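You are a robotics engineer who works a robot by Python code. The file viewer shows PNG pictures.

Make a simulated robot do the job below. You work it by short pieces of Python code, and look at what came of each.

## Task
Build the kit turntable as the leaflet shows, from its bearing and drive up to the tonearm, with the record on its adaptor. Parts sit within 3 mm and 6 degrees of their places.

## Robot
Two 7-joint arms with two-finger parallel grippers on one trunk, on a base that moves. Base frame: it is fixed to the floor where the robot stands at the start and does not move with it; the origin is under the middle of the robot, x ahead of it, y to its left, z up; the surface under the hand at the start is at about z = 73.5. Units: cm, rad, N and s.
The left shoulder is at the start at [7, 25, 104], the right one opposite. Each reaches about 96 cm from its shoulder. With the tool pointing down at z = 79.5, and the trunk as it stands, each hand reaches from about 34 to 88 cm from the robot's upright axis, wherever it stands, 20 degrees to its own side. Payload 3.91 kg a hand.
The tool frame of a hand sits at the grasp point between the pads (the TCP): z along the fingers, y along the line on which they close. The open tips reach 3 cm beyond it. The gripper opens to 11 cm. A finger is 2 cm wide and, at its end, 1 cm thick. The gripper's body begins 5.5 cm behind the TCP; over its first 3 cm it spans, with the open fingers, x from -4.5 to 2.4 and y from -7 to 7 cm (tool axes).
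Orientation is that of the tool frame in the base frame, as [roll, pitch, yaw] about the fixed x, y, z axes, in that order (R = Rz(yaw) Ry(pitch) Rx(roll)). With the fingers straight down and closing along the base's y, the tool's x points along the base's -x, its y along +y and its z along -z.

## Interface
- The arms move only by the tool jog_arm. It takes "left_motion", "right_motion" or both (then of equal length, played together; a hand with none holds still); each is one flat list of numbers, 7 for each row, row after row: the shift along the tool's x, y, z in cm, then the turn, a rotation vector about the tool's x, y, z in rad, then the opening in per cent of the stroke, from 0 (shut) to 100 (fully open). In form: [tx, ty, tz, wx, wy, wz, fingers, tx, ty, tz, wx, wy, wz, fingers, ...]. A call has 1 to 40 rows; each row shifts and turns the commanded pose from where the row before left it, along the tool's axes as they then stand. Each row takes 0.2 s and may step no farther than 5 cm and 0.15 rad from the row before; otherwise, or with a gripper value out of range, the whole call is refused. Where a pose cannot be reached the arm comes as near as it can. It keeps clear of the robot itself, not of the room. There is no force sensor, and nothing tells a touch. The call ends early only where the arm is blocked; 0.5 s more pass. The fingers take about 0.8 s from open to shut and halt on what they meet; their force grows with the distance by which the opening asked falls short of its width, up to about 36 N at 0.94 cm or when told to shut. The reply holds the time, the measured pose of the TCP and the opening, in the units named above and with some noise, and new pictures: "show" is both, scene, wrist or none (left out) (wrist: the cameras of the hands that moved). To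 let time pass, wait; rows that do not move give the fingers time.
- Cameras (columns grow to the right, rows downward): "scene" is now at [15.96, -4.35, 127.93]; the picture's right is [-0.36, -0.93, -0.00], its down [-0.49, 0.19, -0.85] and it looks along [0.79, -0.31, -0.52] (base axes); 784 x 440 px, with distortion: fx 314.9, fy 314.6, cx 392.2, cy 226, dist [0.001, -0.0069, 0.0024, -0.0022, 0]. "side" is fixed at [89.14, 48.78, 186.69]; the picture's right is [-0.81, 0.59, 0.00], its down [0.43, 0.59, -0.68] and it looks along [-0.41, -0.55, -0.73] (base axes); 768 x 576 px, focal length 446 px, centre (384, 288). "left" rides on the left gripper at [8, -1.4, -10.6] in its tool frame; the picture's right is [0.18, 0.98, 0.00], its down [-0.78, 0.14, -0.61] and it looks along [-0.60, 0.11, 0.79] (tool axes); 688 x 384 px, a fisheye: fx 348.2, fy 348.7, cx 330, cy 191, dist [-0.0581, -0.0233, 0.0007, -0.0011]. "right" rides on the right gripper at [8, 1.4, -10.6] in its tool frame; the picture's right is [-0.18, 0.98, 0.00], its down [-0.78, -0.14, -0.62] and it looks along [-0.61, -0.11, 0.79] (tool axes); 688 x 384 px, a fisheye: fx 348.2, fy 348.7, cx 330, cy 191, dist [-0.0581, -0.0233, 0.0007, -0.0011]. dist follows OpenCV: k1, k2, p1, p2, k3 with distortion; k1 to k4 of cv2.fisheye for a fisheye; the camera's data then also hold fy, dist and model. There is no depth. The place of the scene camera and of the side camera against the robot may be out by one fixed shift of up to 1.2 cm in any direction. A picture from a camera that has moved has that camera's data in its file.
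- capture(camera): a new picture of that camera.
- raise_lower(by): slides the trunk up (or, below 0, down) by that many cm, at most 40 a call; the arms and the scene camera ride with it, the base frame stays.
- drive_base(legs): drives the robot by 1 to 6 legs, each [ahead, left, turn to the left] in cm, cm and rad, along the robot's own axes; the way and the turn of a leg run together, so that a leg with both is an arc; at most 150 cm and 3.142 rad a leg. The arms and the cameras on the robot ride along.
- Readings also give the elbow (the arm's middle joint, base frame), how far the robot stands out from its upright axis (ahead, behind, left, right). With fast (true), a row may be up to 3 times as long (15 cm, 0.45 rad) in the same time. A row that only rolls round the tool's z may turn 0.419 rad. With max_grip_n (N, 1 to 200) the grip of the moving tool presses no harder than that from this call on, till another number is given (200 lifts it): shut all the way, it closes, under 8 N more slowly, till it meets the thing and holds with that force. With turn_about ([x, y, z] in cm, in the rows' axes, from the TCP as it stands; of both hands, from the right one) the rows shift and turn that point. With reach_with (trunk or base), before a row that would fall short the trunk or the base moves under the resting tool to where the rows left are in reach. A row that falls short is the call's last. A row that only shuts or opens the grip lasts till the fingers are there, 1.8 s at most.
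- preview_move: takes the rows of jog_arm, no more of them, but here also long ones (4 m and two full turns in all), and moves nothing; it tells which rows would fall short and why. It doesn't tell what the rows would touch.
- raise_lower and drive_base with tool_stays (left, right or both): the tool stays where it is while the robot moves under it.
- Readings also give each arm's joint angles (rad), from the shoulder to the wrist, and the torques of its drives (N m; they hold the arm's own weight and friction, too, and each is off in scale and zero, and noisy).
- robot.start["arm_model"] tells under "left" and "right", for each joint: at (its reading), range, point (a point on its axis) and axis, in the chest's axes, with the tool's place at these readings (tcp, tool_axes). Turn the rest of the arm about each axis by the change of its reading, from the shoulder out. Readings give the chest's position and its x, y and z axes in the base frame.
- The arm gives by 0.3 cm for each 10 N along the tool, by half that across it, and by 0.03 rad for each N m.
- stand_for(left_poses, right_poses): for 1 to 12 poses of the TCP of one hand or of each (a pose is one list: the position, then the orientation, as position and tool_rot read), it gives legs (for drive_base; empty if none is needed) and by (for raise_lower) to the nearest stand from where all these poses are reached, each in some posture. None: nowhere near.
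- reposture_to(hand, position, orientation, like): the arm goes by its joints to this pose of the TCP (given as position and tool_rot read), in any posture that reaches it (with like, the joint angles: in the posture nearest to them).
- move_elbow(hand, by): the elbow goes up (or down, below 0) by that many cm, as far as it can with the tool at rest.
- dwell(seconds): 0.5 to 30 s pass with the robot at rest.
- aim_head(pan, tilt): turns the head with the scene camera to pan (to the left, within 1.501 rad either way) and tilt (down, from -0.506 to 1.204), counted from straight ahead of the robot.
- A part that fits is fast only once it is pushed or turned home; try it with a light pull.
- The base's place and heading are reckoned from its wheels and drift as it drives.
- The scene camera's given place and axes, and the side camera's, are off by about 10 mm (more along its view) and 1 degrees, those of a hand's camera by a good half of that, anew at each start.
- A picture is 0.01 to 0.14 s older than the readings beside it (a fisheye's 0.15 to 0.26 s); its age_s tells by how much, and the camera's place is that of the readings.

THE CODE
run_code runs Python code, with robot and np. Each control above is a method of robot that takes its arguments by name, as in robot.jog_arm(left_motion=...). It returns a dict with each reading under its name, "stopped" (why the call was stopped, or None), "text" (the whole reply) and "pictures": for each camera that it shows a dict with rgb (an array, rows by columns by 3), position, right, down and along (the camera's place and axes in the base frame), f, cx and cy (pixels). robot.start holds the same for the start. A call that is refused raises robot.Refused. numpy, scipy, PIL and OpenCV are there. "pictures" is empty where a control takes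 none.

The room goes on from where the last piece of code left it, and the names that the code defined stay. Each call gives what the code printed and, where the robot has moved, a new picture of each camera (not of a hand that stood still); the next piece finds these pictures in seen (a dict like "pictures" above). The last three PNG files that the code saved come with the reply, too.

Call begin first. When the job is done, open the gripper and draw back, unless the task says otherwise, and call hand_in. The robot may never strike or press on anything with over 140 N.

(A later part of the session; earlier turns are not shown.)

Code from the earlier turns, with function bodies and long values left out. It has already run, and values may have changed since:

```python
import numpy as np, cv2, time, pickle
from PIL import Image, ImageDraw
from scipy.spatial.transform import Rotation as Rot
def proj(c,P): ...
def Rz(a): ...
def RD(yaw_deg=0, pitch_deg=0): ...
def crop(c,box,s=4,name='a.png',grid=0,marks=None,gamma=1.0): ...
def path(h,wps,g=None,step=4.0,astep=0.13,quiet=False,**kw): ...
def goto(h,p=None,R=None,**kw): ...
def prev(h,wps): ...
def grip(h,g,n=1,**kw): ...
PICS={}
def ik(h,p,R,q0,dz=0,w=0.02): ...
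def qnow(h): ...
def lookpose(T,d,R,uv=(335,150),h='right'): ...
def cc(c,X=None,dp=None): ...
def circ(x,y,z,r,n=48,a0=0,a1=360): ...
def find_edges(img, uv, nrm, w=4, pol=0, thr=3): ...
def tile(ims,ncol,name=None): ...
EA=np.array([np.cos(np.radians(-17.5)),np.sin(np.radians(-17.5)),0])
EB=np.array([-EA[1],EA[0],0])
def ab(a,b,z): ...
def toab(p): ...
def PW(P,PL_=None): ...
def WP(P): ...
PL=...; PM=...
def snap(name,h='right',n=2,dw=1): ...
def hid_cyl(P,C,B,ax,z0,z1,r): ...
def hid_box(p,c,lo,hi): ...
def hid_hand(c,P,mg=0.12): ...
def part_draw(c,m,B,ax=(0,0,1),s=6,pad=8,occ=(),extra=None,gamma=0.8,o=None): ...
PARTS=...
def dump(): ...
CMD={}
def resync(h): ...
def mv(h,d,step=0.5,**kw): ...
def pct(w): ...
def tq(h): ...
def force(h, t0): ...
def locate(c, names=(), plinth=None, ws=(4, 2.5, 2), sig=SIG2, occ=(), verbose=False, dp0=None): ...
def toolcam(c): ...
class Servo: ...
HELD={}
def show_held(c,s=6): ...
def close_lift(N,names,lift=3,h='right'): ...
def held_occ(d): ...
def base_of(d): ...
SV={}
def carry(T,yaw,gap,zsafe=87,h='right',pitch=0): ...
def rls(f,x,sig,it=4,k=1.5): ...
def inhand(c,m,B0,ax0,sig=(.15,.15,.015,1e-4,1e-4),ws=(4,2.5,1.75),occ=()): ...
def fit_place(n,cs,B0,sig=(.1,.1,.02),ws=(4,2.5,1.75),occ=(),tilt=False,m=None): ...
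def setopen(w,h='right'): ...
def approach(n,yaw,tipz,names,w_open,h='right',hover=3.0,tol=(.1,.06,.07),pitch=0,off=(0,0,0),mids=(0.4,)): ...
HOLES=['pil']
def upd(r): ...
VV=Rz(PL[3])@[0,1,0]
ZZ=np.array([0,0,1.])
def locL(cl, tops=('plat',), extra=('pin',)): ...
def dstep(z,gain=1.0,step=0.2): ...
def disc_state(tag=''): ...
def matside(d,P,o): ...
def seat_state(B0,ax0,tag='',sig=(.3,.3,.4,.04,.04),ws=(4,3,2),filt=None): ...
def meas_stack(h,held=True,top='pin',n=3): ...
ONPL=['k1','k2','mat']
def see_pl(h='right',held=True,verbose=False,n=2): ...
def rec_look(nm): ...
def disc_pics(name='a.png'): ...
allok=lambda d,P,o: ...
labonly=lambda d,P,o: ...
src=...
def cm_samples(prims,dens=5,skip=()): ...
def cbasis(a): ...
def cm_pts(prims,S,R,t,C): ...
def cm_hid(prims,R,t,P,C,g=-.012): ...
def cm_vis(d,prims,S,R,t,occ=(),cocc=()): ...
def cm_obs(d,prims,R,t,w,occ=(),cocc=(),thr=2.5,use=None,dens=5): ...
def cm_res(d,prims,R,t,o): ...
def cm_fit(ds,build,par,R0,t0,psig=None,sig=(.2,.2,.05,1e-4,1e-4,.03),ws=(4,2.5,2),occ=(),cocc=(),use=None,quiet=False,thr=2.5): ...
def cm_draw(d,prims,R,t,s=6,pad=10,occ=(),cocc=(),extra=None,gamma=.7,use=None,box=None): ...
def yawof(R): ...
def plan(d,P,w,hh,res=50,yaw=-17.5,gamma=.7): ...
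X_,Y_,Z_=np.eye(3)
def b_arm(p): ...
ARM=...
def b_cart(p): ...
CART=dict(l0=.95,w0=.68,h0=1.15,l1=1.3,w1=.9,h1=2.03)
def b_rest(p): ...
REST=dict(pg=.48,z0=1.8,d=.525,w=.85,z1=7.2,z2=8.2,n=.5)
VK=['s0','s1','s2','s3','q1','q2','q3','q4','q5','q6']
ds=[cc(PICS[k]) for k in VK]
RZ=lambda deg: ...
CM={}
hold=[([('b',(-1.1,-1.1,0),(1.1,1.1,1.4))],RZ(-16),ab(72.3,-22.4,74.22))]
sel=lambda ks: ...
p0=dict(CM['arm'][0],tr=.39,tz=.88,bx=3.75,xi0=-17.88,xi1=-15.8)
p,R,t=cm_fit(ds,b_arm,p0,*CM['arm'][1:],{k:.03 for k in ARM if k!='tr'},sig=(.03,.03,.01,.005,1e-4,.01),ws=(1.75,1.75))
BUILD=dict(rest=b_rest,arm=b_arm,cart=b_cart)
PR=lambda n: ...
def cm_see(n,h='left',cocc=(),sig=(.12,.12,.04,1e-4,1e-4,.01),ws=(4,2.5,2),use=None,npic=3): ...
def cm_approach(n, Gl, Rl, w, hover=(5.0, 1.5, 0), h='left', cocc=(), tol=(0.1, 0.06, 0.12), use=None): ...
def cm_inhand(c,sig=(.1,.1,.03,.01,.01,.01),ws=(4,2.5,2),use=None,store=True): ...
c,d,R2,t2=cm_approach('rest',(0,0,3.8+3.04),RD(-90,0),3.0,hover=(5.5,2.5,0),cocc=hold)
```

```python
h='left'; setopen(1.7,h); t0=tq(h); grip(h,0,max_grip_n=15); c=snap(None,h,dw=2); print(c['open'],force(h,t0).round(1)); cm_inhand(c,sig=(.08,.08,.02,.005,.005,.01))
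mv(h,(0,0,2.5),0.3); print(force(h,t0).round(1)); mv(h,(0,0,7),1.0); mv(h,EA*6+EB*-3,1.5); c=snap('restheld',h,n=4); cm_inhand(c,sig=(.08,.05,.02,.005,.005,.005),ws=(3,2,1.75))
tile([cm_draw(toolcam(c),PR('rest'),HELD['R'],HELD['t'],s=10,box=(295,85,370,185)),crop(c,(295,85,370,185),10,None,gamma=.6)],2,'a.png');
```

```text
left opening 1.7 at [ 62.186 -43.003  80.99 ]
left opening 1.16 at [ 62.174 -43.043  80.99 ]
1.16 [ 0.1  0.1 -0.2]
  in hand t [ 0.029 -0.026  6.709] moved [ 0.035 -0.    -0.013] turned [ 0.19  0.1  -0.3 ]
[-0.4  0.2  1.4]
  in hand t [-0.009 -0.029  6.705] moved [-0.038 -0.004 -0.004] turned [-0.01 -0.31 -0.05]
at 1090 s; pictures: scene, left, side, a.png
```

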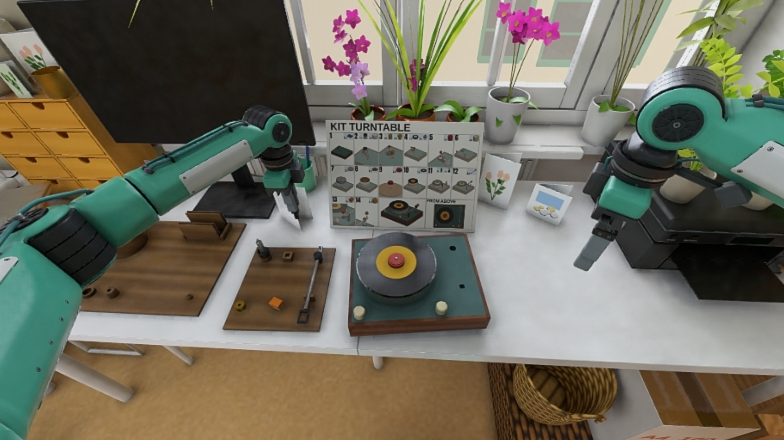

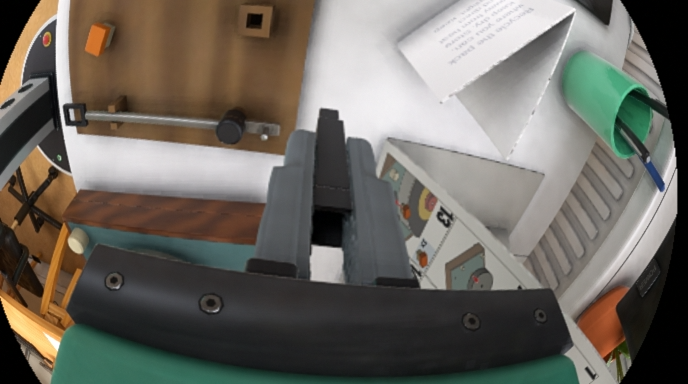

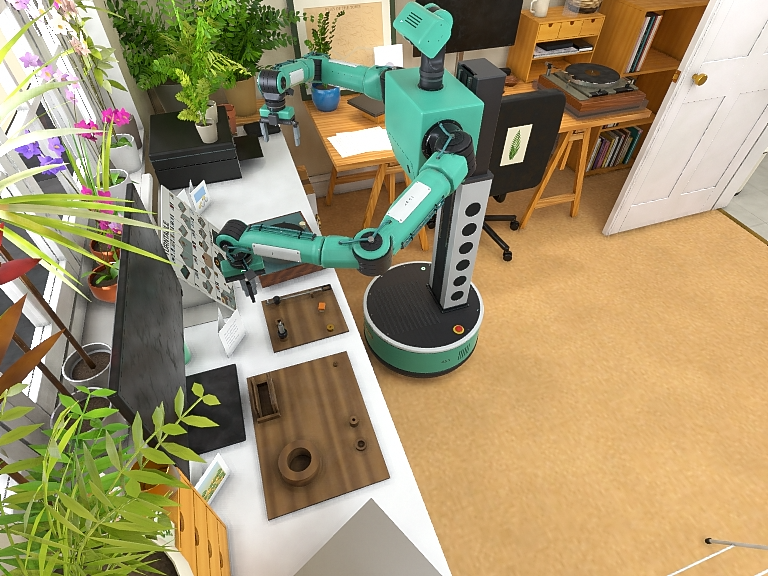

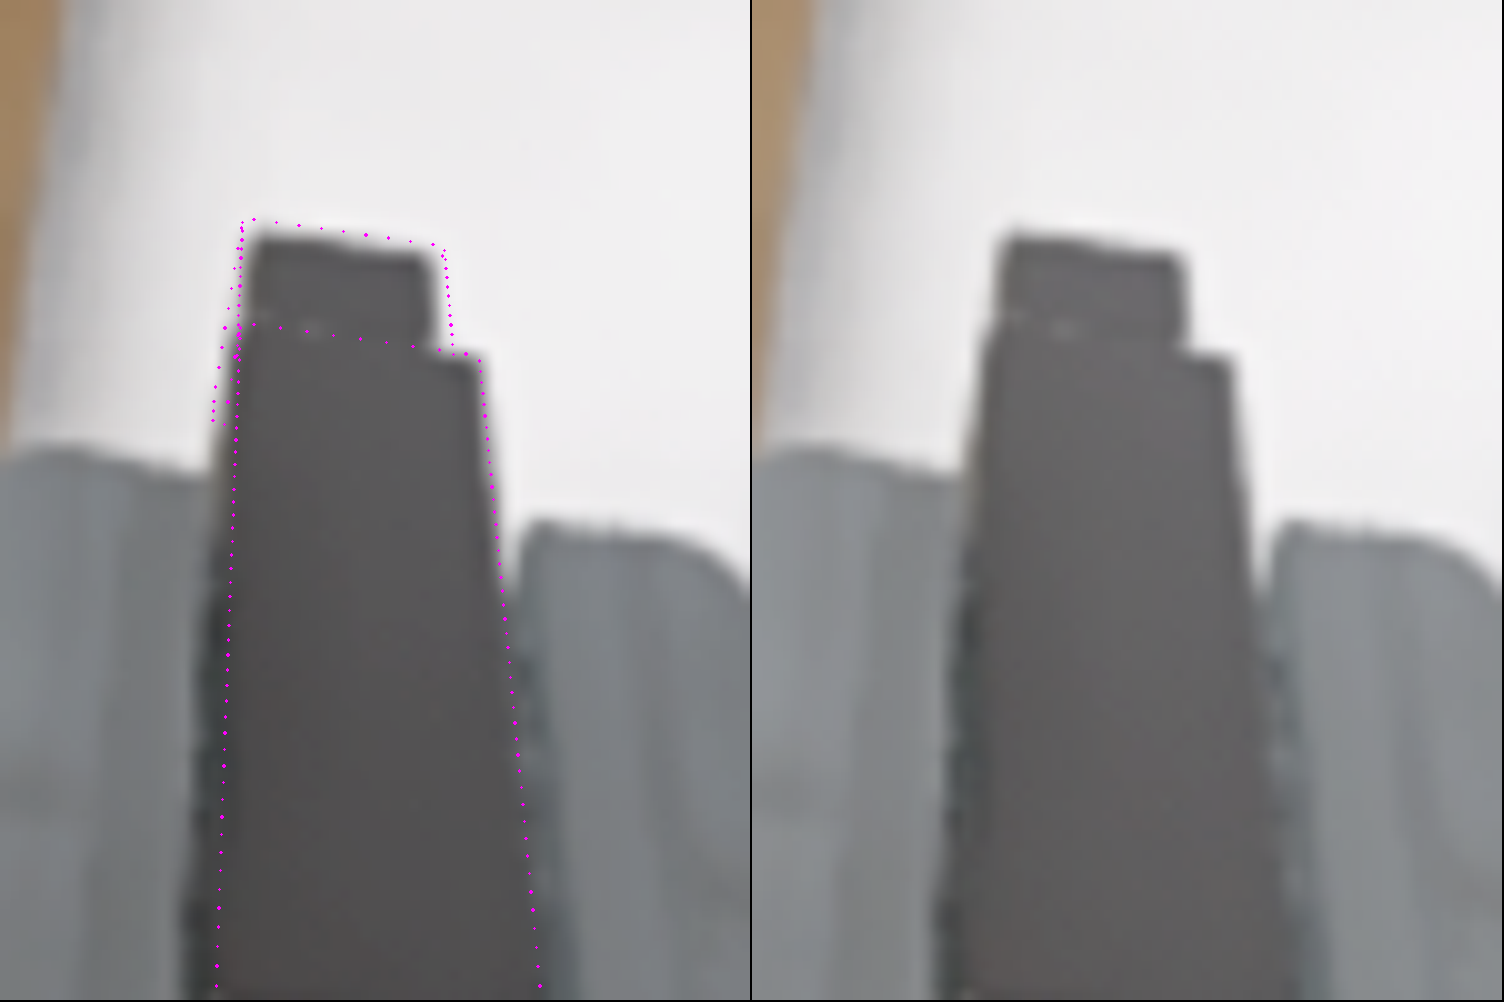

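```python
p,R,t=cm_fit([toolcam(c)],b_rest,dict(CM['rest'][0],pg=.47),HELD['R'],HELD['t'],dict(pg=.03),sig=(.05,.03,.02,.004,.004,.004),ws=(2,1.75)); print(p['pg'],t); CM['rest'][0]=p; HELD.update(R=R,t=t)
def cm_world(d): return d['tR_']@HELD['R'],d['tp_']+d['tR_']@HELD['t']
def cm_occ(d):
    # coarse cylinders round the held part, to keep its edges out of the locating
    R,t=cm_world(d); out=[]
    for q in PR(HELD['n']):
        if q[0]=='b':
            lo,hi=np.array(q[1]),np.array(q[2]); m=(lo+hi)/2; out.append((t+R@np.r_[m[:2],lo[2]],R[:,2],-.15,hi[2]-lo[2]+.15,np.hypot(*(hi-lo)[:2])/2+.15))
        else: out.append((t+R@np.array(q[1],float),R@np.array(q[2],float)+1e-3,-.15,q[3]+.15,q[4]+.2))
    return out
STACK=lambda:[(PW([0,0,0.9]),(0,0,1),-.2,4.1,9.35)]
def cm_pl(h='left',verbose=False,n=3,held=True):
    c=snap(None,h,n=n); occ=(cm_occ(cc(c)) if held else [])+STACK()+XO
    d=locate(c,ONPL,HOLES,occ=occ,verbose=verbose,ws=(4,2.5,2),sig=np.array([.12,.12,.08,.0015,.0015,.002])); return c,d
XO=[]; ONPL=['k1','k2']
def cm_carry(Rp,tp_,zsafe,h='left'):
    # Rp,tp_: where the part is to be
    R=Rp@HELD['R'].T; G=tp_-R@HELD['t']; p,R0=CMD[h]; low=(R0@HELD['t'])[2]; top=max(zsafe-low,p[2])
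    path(h,[((p[0],p[1],top),R0)],step=2.5,quiet=True); path(h,[((G[0],G[1],max(top,G[2])),R)],step=2.5,astep=.1,quiet=True); path(h,[(G,R)],step=2)
SQ=PW([*PM['sq'][:2],0])
mv(h,-EA*8,2)
cm_carry(RZ(-11),SQ-VV*1.6+ZZ*2.0,89)
c,d=cm_pl(verbose=True)
b_sq=lambda p:[('b',(-p['s'],-p['s'],-.001),(p['s'],p['s'],0))]
Rw,tw=cm_world(d); ps,Rs,ts=cm_fit([d],b_sq,dict(s=.55),RZ(-11),SQ,dict(s=.05),sig=(.1,.1,1e-4,1e-4,1e-4,.03),cocc=[(PR('rest'),Rw,tw)],ws=(3,2,2)); print('hole',WP(ts),yawof(Rs),ps,'rest at',WP(tw),yawof(Rw),Rw[:2,2])
cm_draw(d,b_sq(ps),Rs,ts,s=10,pad=35).save('a.png')
```

```text
pts [104] med 0.27
0.47412967181151633 [-0.007 -0.038  6.698]
left at [ 39.019 -83.911  88.18 ] err [ 0.003 -0.024 -0.165] deg [ 0.26 -0.16  0.09] open 1.16
  locate dp [-0.013  0.024  0.059] [ 0.03  0.02 -0.07] med 0.38 [] [('pil', 32), ('f', 10), ('b', 16), ('r', 30)]
  pts [48] med 0.15
hole [ -4.486 -14.489   0.   ] -10.136846815978075 {'s': np.float64(0.5387618008345675)} rest at [ -4.476 -16.063   1.914] -10.976708562861468 [-0.004 -0.003]
at 1099 s; pictures: scene, left, side, a.png
```

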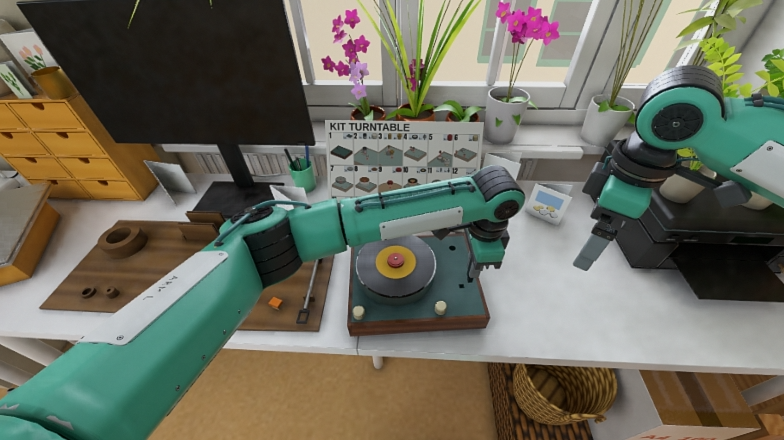

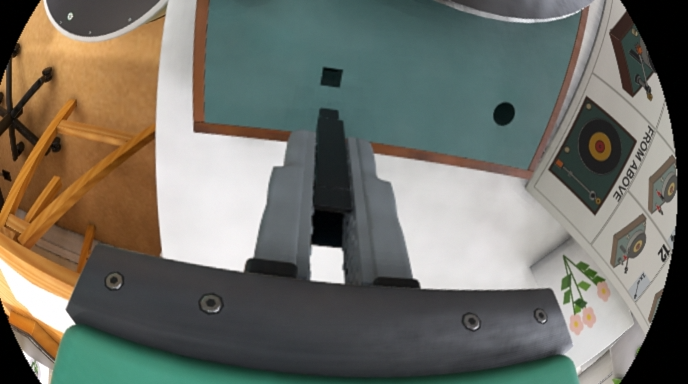

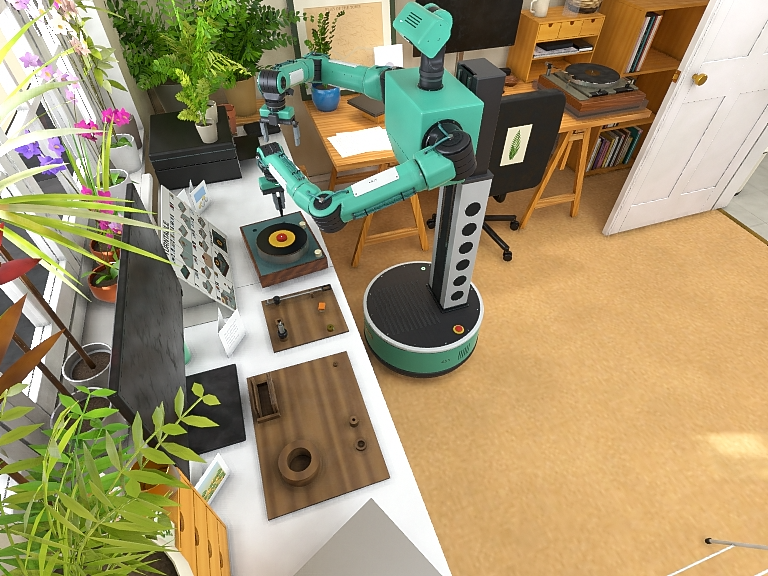

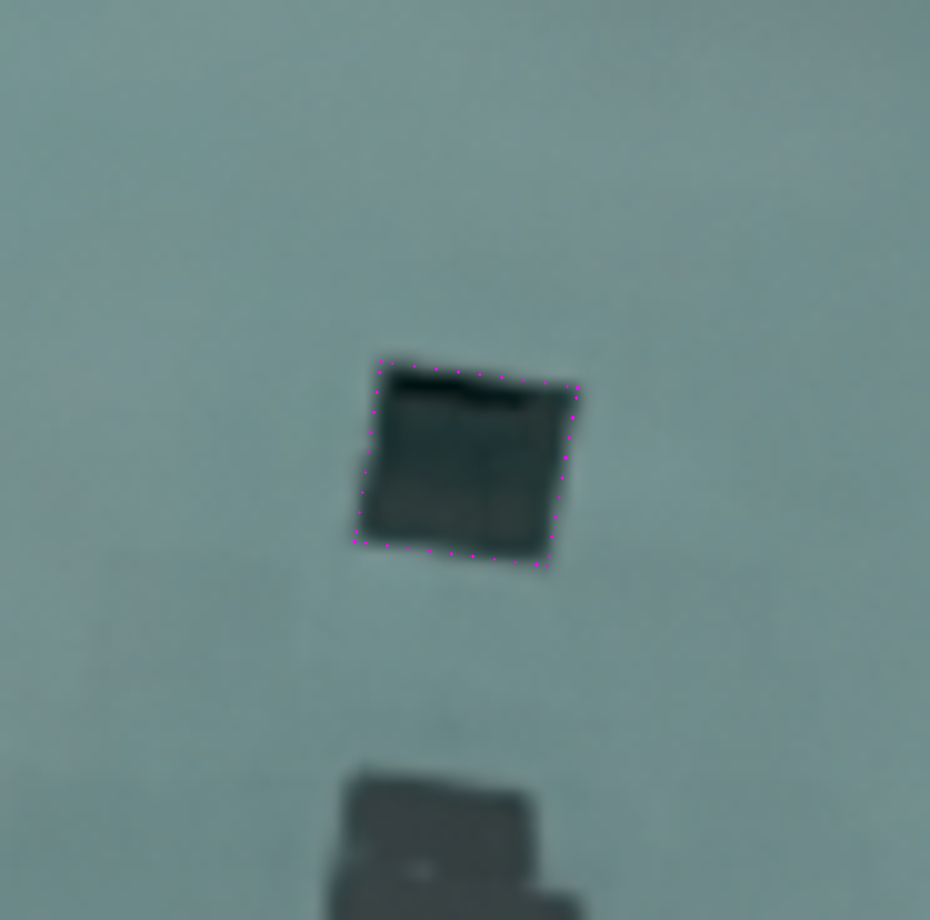

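```python
def cm_point(d,Pl): R,t=cm_world(d); return t+R@np.array(Pl,float)
def cm_hover(T,gap,Pl=(0,0,0),tol=.035,h='left',nmax=8,new=True,see=None):
    if new: SV['s']=Servo(h)
    sv=SV['s']; SV.update(T=np.array(T,float),Pl=Pl,see=see or cm_pl); g=gap
    for i in range(nmax+1):
        c,d=SV['see'](h,verbose=(i==0)); sv.see(d['tp_']); e=cm_point(d,Pl)-T; R,_=cm_world(d)
        print('  off u,v,z',e@Rz(PL[3]),'yaw %.2f'%yawof(R),'tilt',np.degrees(R[:,2]@Rz(PL[3]))[:2].round(2))
        if (np.hypot(*e[:2])<tol and e[2]<gap+0.12) or i==nmax: break
        if e[2]-gap>1.0: sv.to(d['tp_']-e+[0,0,gap+.5],.6)
        elif e[2]-gap>0.2: sv.to(d['tp_']-e+[0,0,gap],.3)
        else: mv(h,(0,0,.35),.35); sv.to(d['tp_']-e+[0,0,gap],.2)
    SV.update(t0=tq(h),c=c,d=d); return c,d
def cm_lower(zs,h='left',fmax=4,lag=.2,use=None,off=(0,0)):
    sv=SV['s']; T=SV['T']
    for z in zs:
        d=SV['d']; sv.to(d['tp_']-cm_point(d,SV['Pl'])+T+[off[0],off[1],z],.2)
        c,d=SV['see'](h); e=cm_point(d,SV['Pl'])-T; F=force(h,SV['t0']); SV.update(c=c,d=d)
        print('  aim %.2f'%z,'off u,v,z',e@Rz(PL[3]),'F',(F@Rz(PL[3])).round(1))
        if e[2]-z>lag or -F[2]>fmax: print('  held up'); return False
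        if abs(F[2])<1.2 and np.hypot(*F[:2])<1.2: sv.see(d['tp_'])
    return True
mv(h,SQ+ZZ*1.0-cm_point(d,(0,0,0)),0.5)
c,d=cm_hover(SQ,0.22,tol=.035)
ims=[cm_draw(d,PR('rest'),*cm_world(d),s=10,box=(300,85,360,145),extra=proj(d,cm_pts(b_sq(ps),cm_samples(b_sq(ps),8),RZ(-11),SQ,d['position'])[0]))]
e=cm_point(d,(0,0,0))-SQ
if np.hypot(*e[:2])<0.05:
    ok=cm_lower([-0.2,-0.7,-1.3,-1.8]); print(ok); d=SV['d']; ims.append(cm_draw(d,PR('rest'),*cm_world(d),s=10,box=(300,85,360,145)))
tile(ims,2,'a.png');
```

```text
locate dp [-0.118 -0.084  0.143] [ 0.02 -0.07 -0.04] med 0.24 [38] [('pil', 32), ('f', 11), ('b', 15), ('r', 24)]
  off u,v,z [-0.045 -0.102  1.058] yaw -10.95 tilt [-0.29 -0.2 ]
  off u,v,z [ 0.058 -0.02   0.176] yaw -10.97 tilt [-0.26 -0.22]
  off u,v,z [ 0.008 -0.018  0.202] yaw -10.95 tilt [-0.26 -0.2 ]
  aim -0.20 off u,v,z [ 0.002 -0.007 -0.23 ] F [-0.2 -0.1  0. ]
  aim -0.70 off u,v,z [-0.015  0.    -0.749] F [-0.2  0.  -0.1]
  aim -1.30 off u,v,z [-0.032  0.013 -1.312] F [-0.2 -0.2  0.4]
  aim -1.80 off u,v,z [ 0.004 -0.051 -1.762] F [-0.2 -0.1 -0. ]
True
at 1110 s; pictures: scene, left, side, a.png
```

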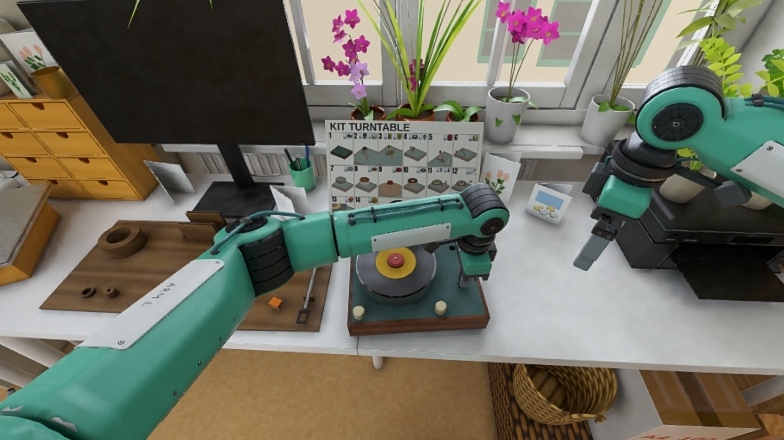

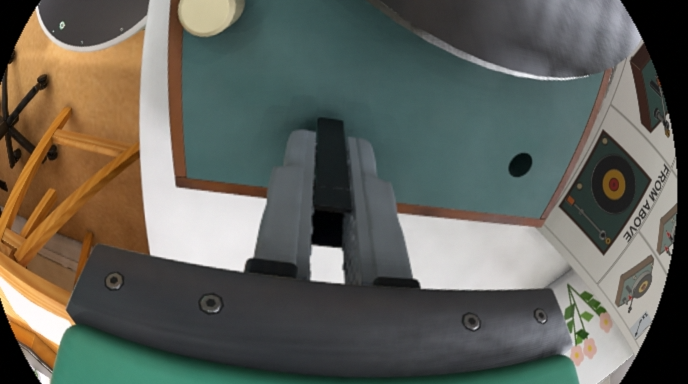

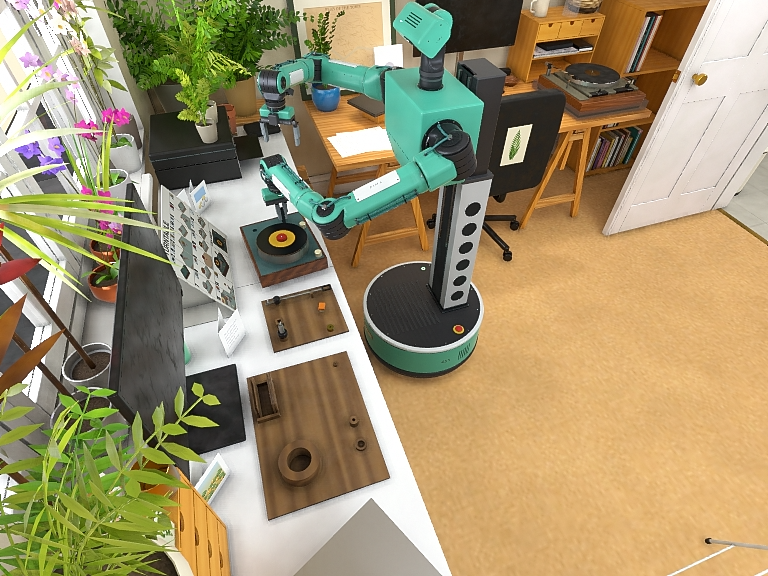

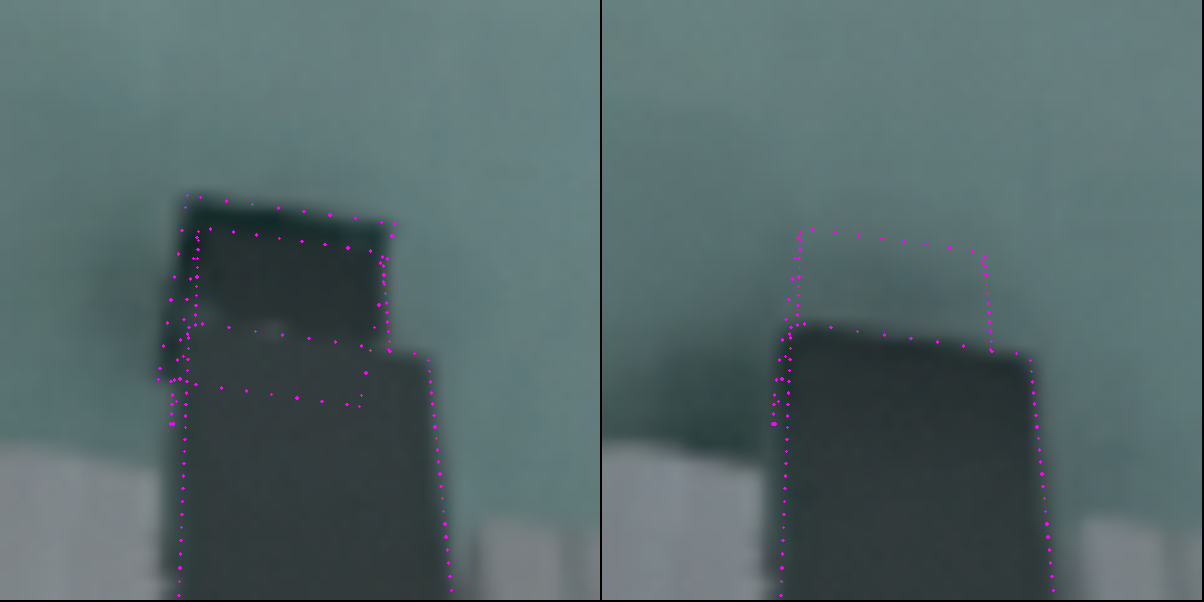

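```python
ok=cm_lower([-2.0,-2.15],fmax=2.5,lag=.12); print(ok)
if ok: print(cm_lower([-2.3],fmax=2.5,lag=.12))
grip(h,pct(2.6),max_grip_n=200); upd(robot.dwell(seconds=.5)); mv(h,(0,0,7),0.7)
c,d=cm_pl(held=False,verbose=True)
_,R,t=cm_fit([d],b_rest,CM['rest'][0],RZ(-11),SQ-ZZ*2.03,sig=(.1,.1,.1,.01,.01,.02),use=[1,2,3]); print('rest',WP(t),yawof(R),np.degrees(R[:,2]@Rz(PL[3]))[:2]); CM['rest'][1:]=[R,t]
cm_draw(d,PR('rest'),R,t,s=8,pad=20).save('a.png')
```

```text
aim -2.00 off u,v,z [ 0.007 -0.038 -1.917] F [-0.5 -0.2 -0. ]
  aim -2.15 off u,v,z [ 0.03 -0.05 -1.96] F [ 1.6 -0.9 -4.2]
  held up
False
left opening 2.6 at [ 39.397 -82.372  84.21 ]
  locate dp [-0.085 -0.006  0.019] [ 0.   -0.02 -0.05] med 0.25 [28] [('pil', 32), ('f', 11), ('b', 17), ('r', 28)]
  pts [143] med 0.28
rest [ -4.495 -14.504  -1.893] -11.464455990768661 [0.122 0.26 ]
at 1116 s; pictures: scene, left, side, a.png
```

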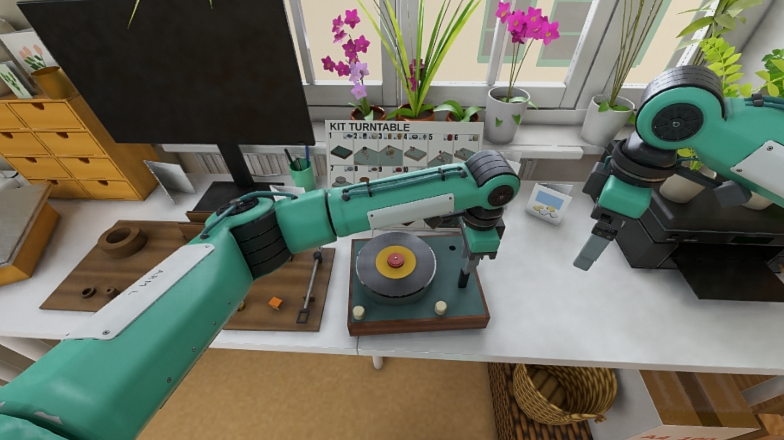

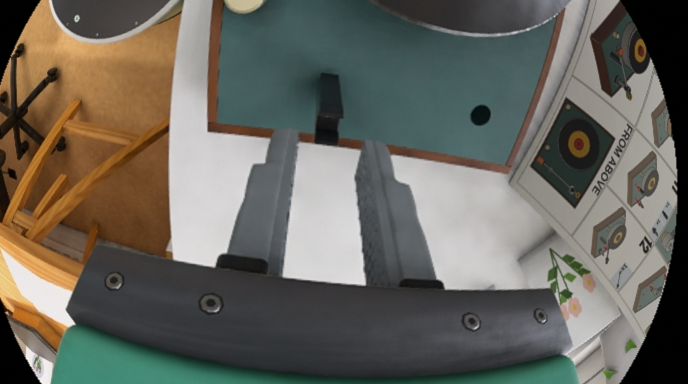

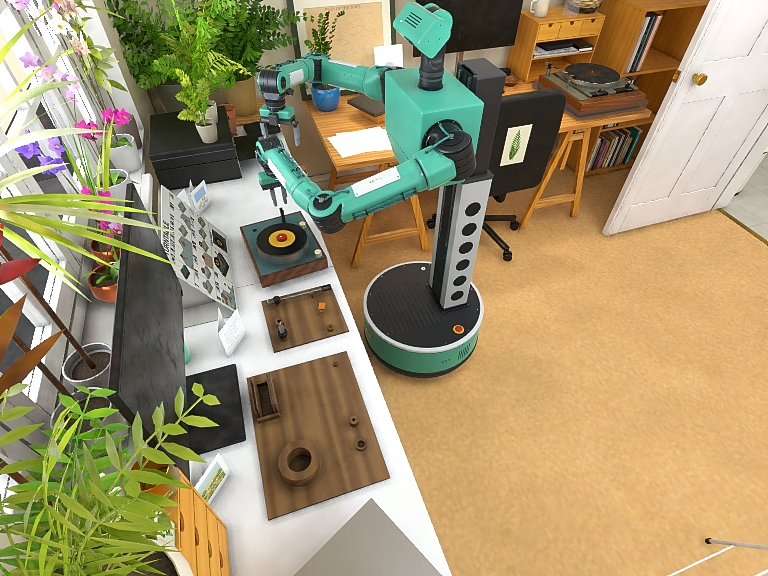

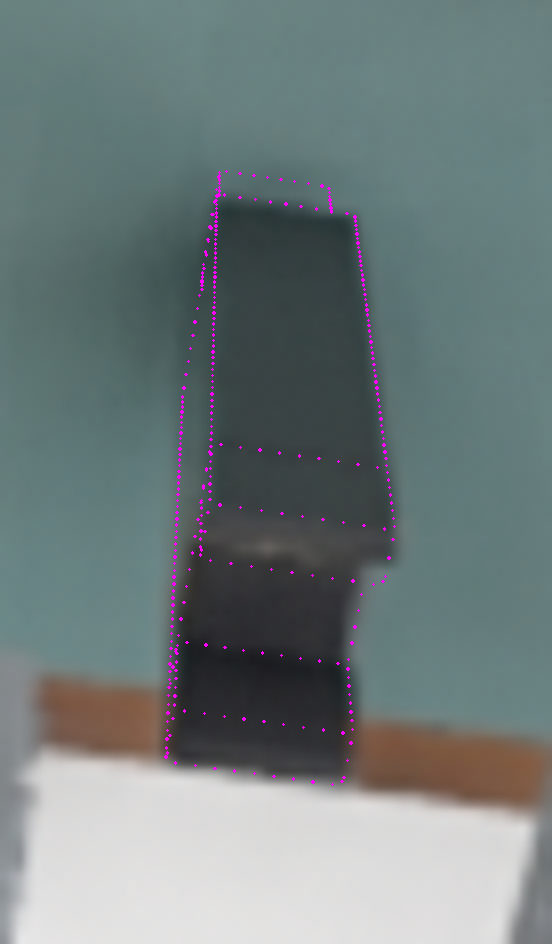

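```python
h='left'; CM['rest'][2][2]=PL[2]-1.97; dump()
m=PARTS['pillar']; print(toab(m['B']),np.round(m['zs'],2),np.round(m['rs'],2),m['skip'])
p=CMD[h][0]
path(h,[((p[0],p[1],97),None),(m['B']+[0,0,21],RD(-106,0))],step=2.5,quiet=True)
setopen(3.2,h); goto(h,m['B']+[0,0,3.04+3.45+6],RD(-106,0),step=2)
c=snap(None,h,n=3); d=cc(c)
B,tl=fit_place('pillar',[d],m['B'],sig=(.2,.2,.03),ws=(6,4,2.5,2),tilt=True); print('pillar',B-m['B'],tl)
part_draw(d,m,B,s=8,pad=25).save('a.png')
```

```text
[ 72.134 -16.438  74.217] [0.   1.78 3.16 6.79 7.88] [0.73 1.44 0.69 0.24] ((0, 0), (0, 1), (0, 2), (3, 0))
left opening 3.19 at [ 63.893 -37.243  95.41 ]
left at [ 63.672 -37.266  86.87 ] err [-0.18   0.102  0.163] deg [-0.07  0.17 -0.19] open 3.19
pillar [-0.177  0.047  0.014] [0.605 0.204]
at 1125 s; pictures: scene, left, side, a.png
```

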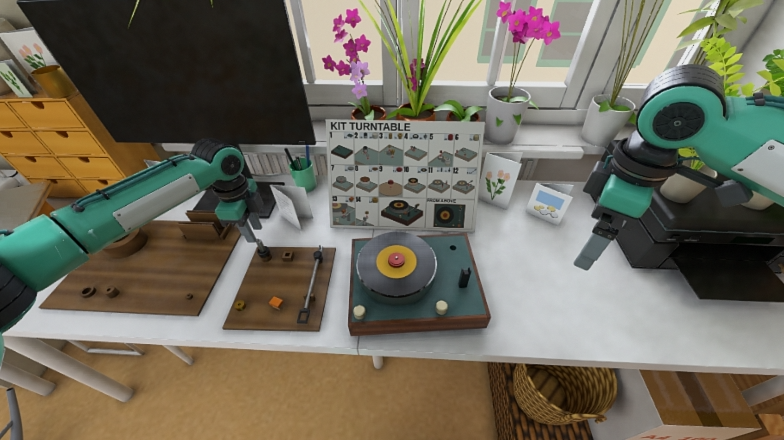

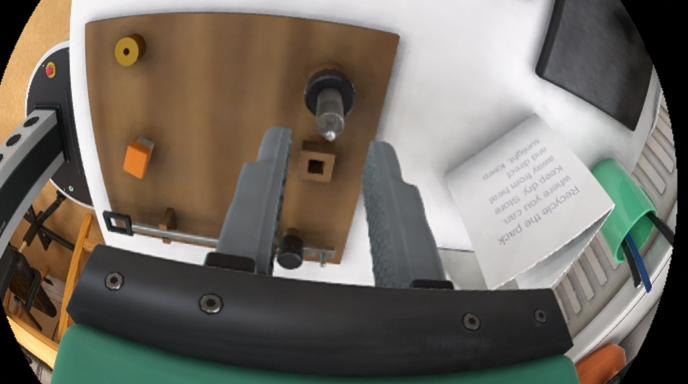

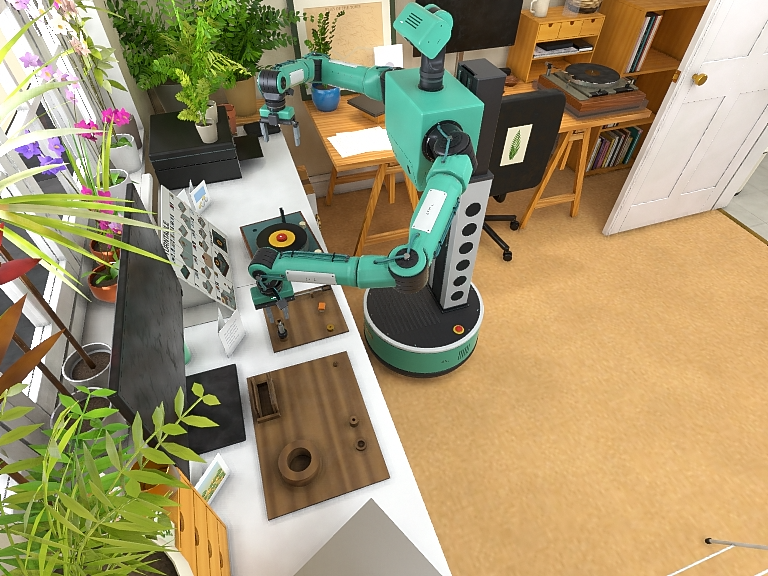

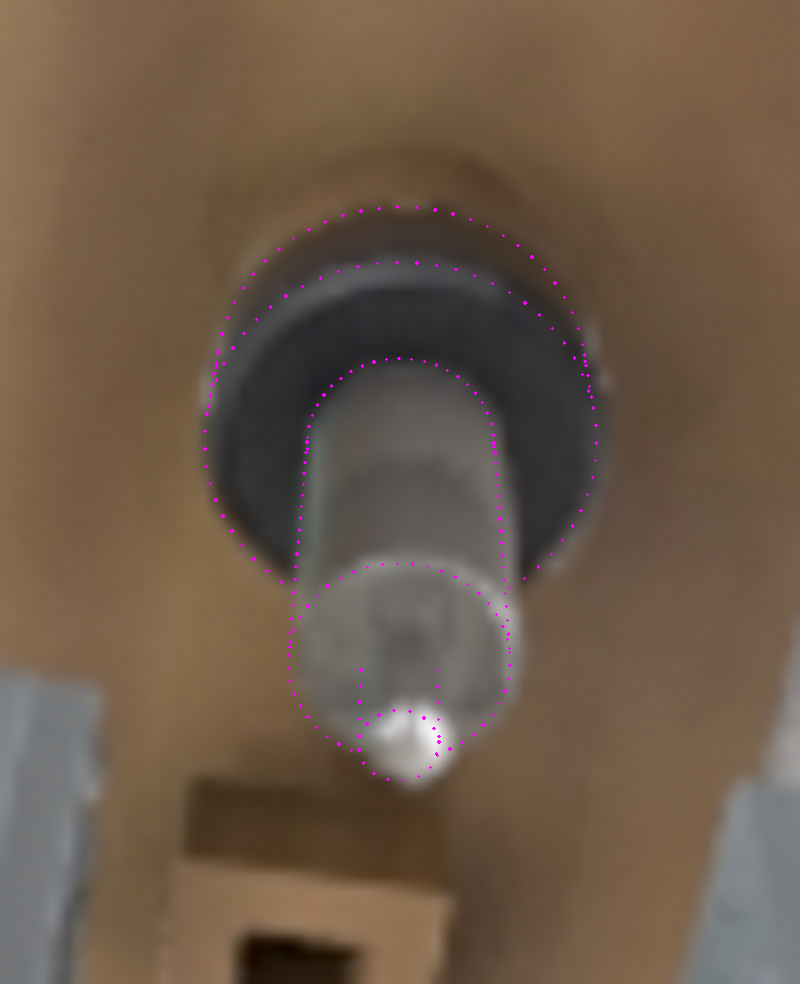

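```python
m['rs'][2]=0.72; m['rs'][1]=1.47; m['zs'][1]=1.95; m['B']=fit_place('pillar',[d],B,sig=(.1,.1,.01),ws=(3,2))
c=approach('pillar',-106,3.5,['pillar','hub'],3.2,h='left',hover=2.5,mids=(0.6,))
setopen(2.0,h); t0=tq(h)
ims=close_lift(15,['pillar'],lift=2.6,h='left'); print(force(h,t0).round(1))
mv(h,(0,0,6),1.0); mv(h,EA*3+EB*-2,1.5); c=snap('pilheld',h,n=4); ims.append(show_held(c)); ims.append(crop(c,(285,80,375,240),6,None,gamma=.6))
tile(ims,4,'a.png');
```

```text
left opening 3.19 at [ 63.683 -37.256  86.84 ]
  locate dp [-0.121  0.053  0.129] [ 0.05 -0.13  0.33] med 0.69 [193, 14] []
hover err [ 0.059 -0.173 -0.031]
  z 0.6 err [-0.024 -0.096 -0.036] rot [-0.29 -0.07 -0.07]
  z 0 err [-0.036 -0.022  0.117] rot [-0.28  0.22 -0.07]
  z 0 err [ 0.108 -0.035 -0.029] rot [-0.54  0.25 -0.07]
  z 0 err [ 0.019  0.166 -0.023] rot [-0.31  1.48 -0.18]
  z 0 err [ 0.006 -0.04  -0.002] rot [-0.53  0.29 -0.02]
left opening 1.96 at [ 63.837 -37.461  80.76 ]
left opening 1.32 at [ 63.806 -37.49   80.76 ]
before [0.061 0.055 6.541] closed [ 0.113 -0.011  6.546] [-0.01  -0.002 -1.   ] 0.42 open 1.32
lifted [0.103 0.001 6.554] [-0.01  -0.002 -1.   ] 0.48 open 1.32
[0.6 0.1 2.4]
at 1141 s; pictures: scene, left, side
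```

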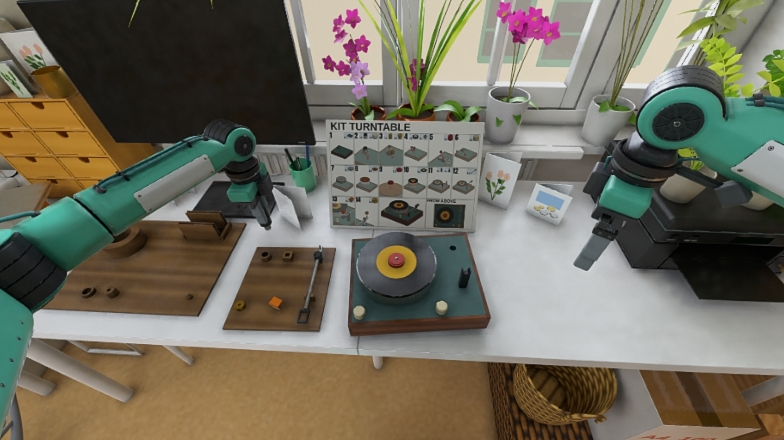

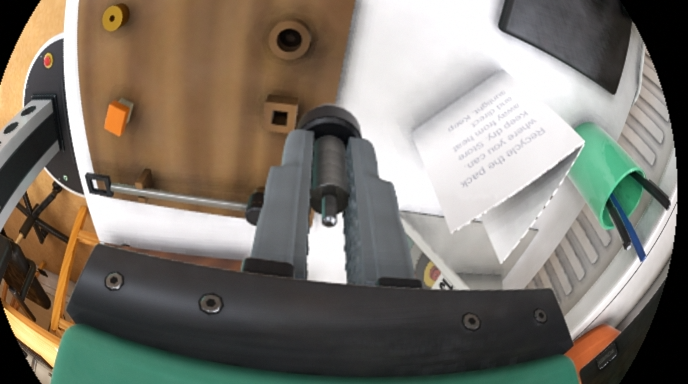

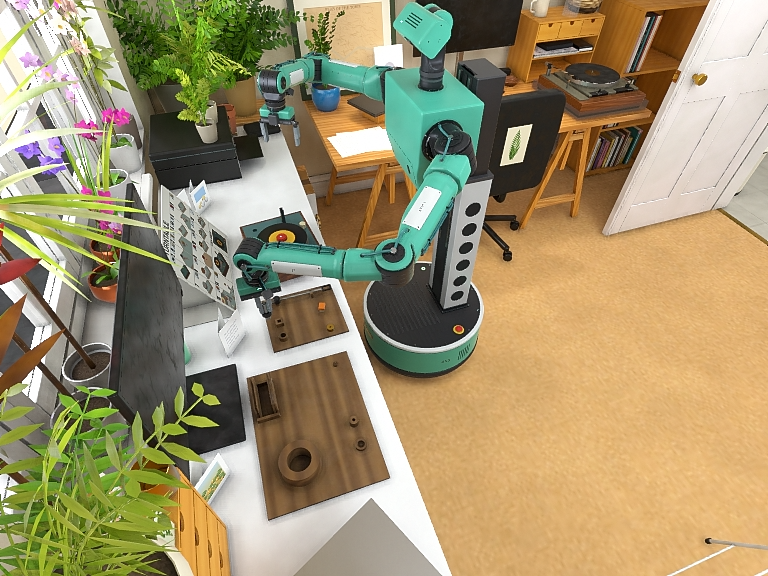

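```python
pre=HELD['pre']; ax0=pre['tR'].T@ZZ; print('axis by readings',ax0)
B,ax,e=inhand(c,m,HELD['B'],ax0,sig=(.1,.05,.02,.005,.003),ws=(3,2,1.75)); print(B,ax,e); HELD.update(B=B,ax=ax)
im0=show_held(c,s=5)
PH=PW([*PM['pil'][:2],0]); ONPL=['k1','k2']
RESTOCC=lambda:[(SQ,(0,0,1),-.1,6.5,1.25)]
XOCC=STACK()+RESTOCC(); XO=RESTOCC()
mv(h,-EA*3,2)
carry(PH,-101,2.0,zsafe=89,h=h)
setopen(0.4,'right')
Ro=RD(34,35); po=lookpose(PH+ZZ*1.5,35,Ro,(355,85),'right'); print('observer',WP(po),ik('right',po,Ro,qnow('right')))
prev('right',[(po,Ro)]); im0.save('a.png')
```

```text
axis by readings [-0.004 -0.004 -1.   ]
[0.093 0.02  6.556] [-0.005 -0.003 -1.   ] 0.4647415503901009
left at [ 50.329 -84.749  88.22 ] err [ 0.068 -0.2    0.017] deg [ 0.1  -0.11  0.31] open 1.32
right opening 0.44 at [ 29.013 -96.02  106.09 ]
observer [ -3.628 -27.239  17.087] (array([ 1.13 ,  1.081, -1.2  ,  1.972,  1.408, -1.017, -0.058]), np.float64(1.7865168923394796e-05))
every row is in reach
at 1150 s; pictures: scene, right, left, side, a.png
```

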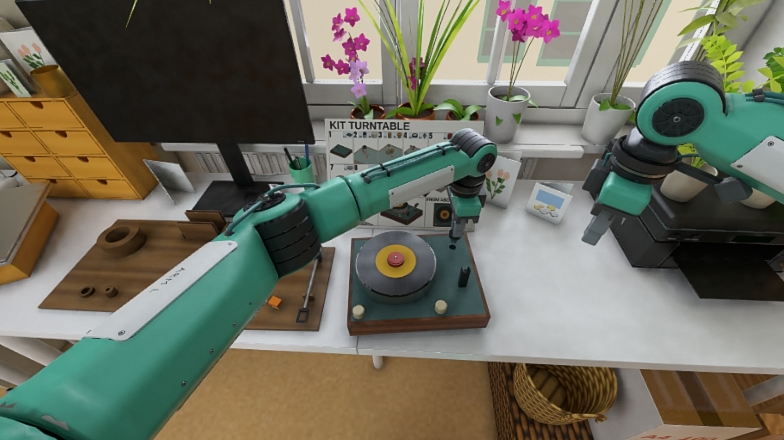

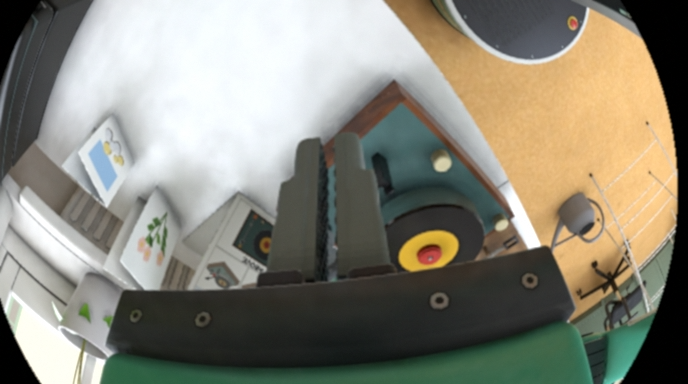

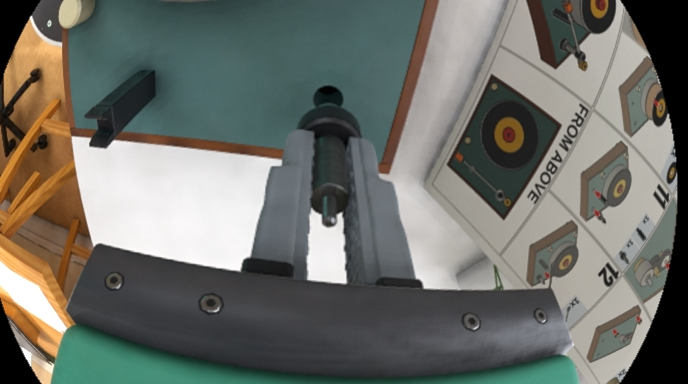

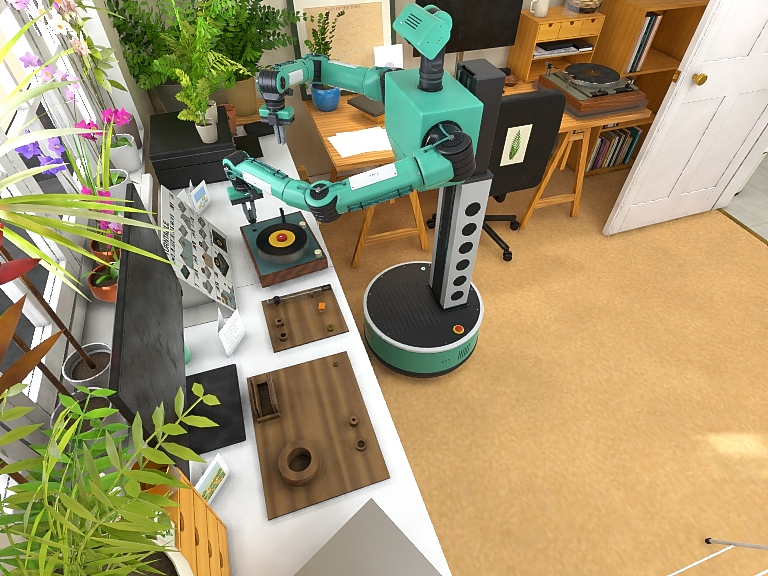

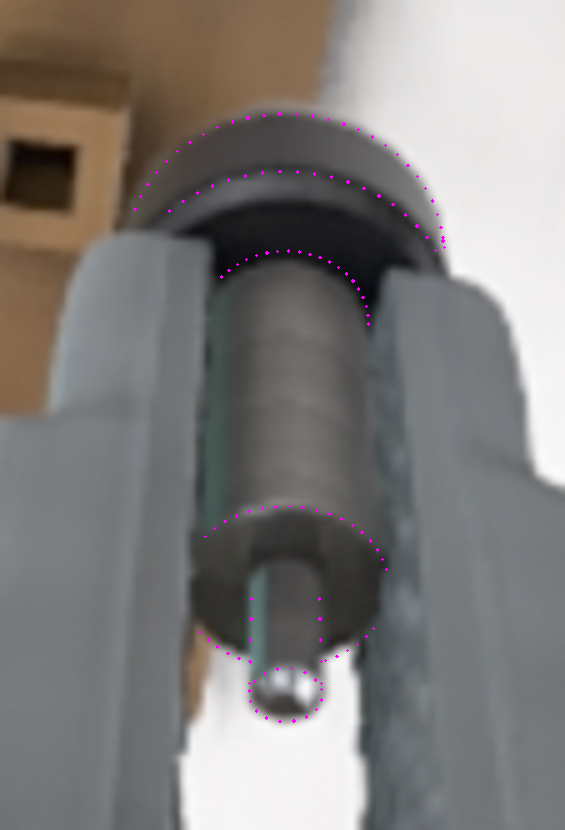

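```python
goto('right',po,Ro,step=2.5,astep=.1)
c,d=see_pl(h,verbose=True,n=3); Bl=base_of(d); axl=d['tR_']@HELD['ax']; print('left says',WP(Bl))
cr=snap('pilobs','right',n=4); dr=locate(cr,['k1','k2'],HOLES,occ=STACK()+RESTOCC()+held_occ(d)+[(d['tp_']-ZZ*3.1,(0,0,1),0,30,2.6),(d['tp_']+ZZ*5,(0,0,1),0,30,8)],ws=(6,4,2.5,2),sig=np.array([.2,.2,.1,.002,.002,.002]),verbose=True)
m2=dict(m,zs=m['zs'][:3],rs=m['rs'][:2],skip=())
tile([part_draw(dr,m2,Bl,axl,s=10,pad=22,extra=proj(dr,circ(PH[0],PH[1],PH[2],.813,30))),part_draw(dr,m2,Bl,axl,s=10,pad=22,occ=[(Bl,(0,0,1),-9,9,5)])],2,'a.png');
```

```text
right at [ 37.963 -94.834  96.62 ] err [ 0.229  0.167 -0.114] deg [ 0.07  0.04 -0.09] open 0.44
  locate dp [-0.029  0.044  0.069] [ 0.17  0.05 -0.15] med 0.27 [42] [('pil', 20), ('f', 11), ('b', 14), ('r', 19)]
left says [  6.765 -14.619   2.086]
  locate dp [-0.105  0.12   0.01 ] [-0.27  0.1  -0.05] med 0.62 [94, 94] [('pil', 32), ('f', 14), ('r', 24)]
at 1153 s; pictures: scene, right, side, a.png
```

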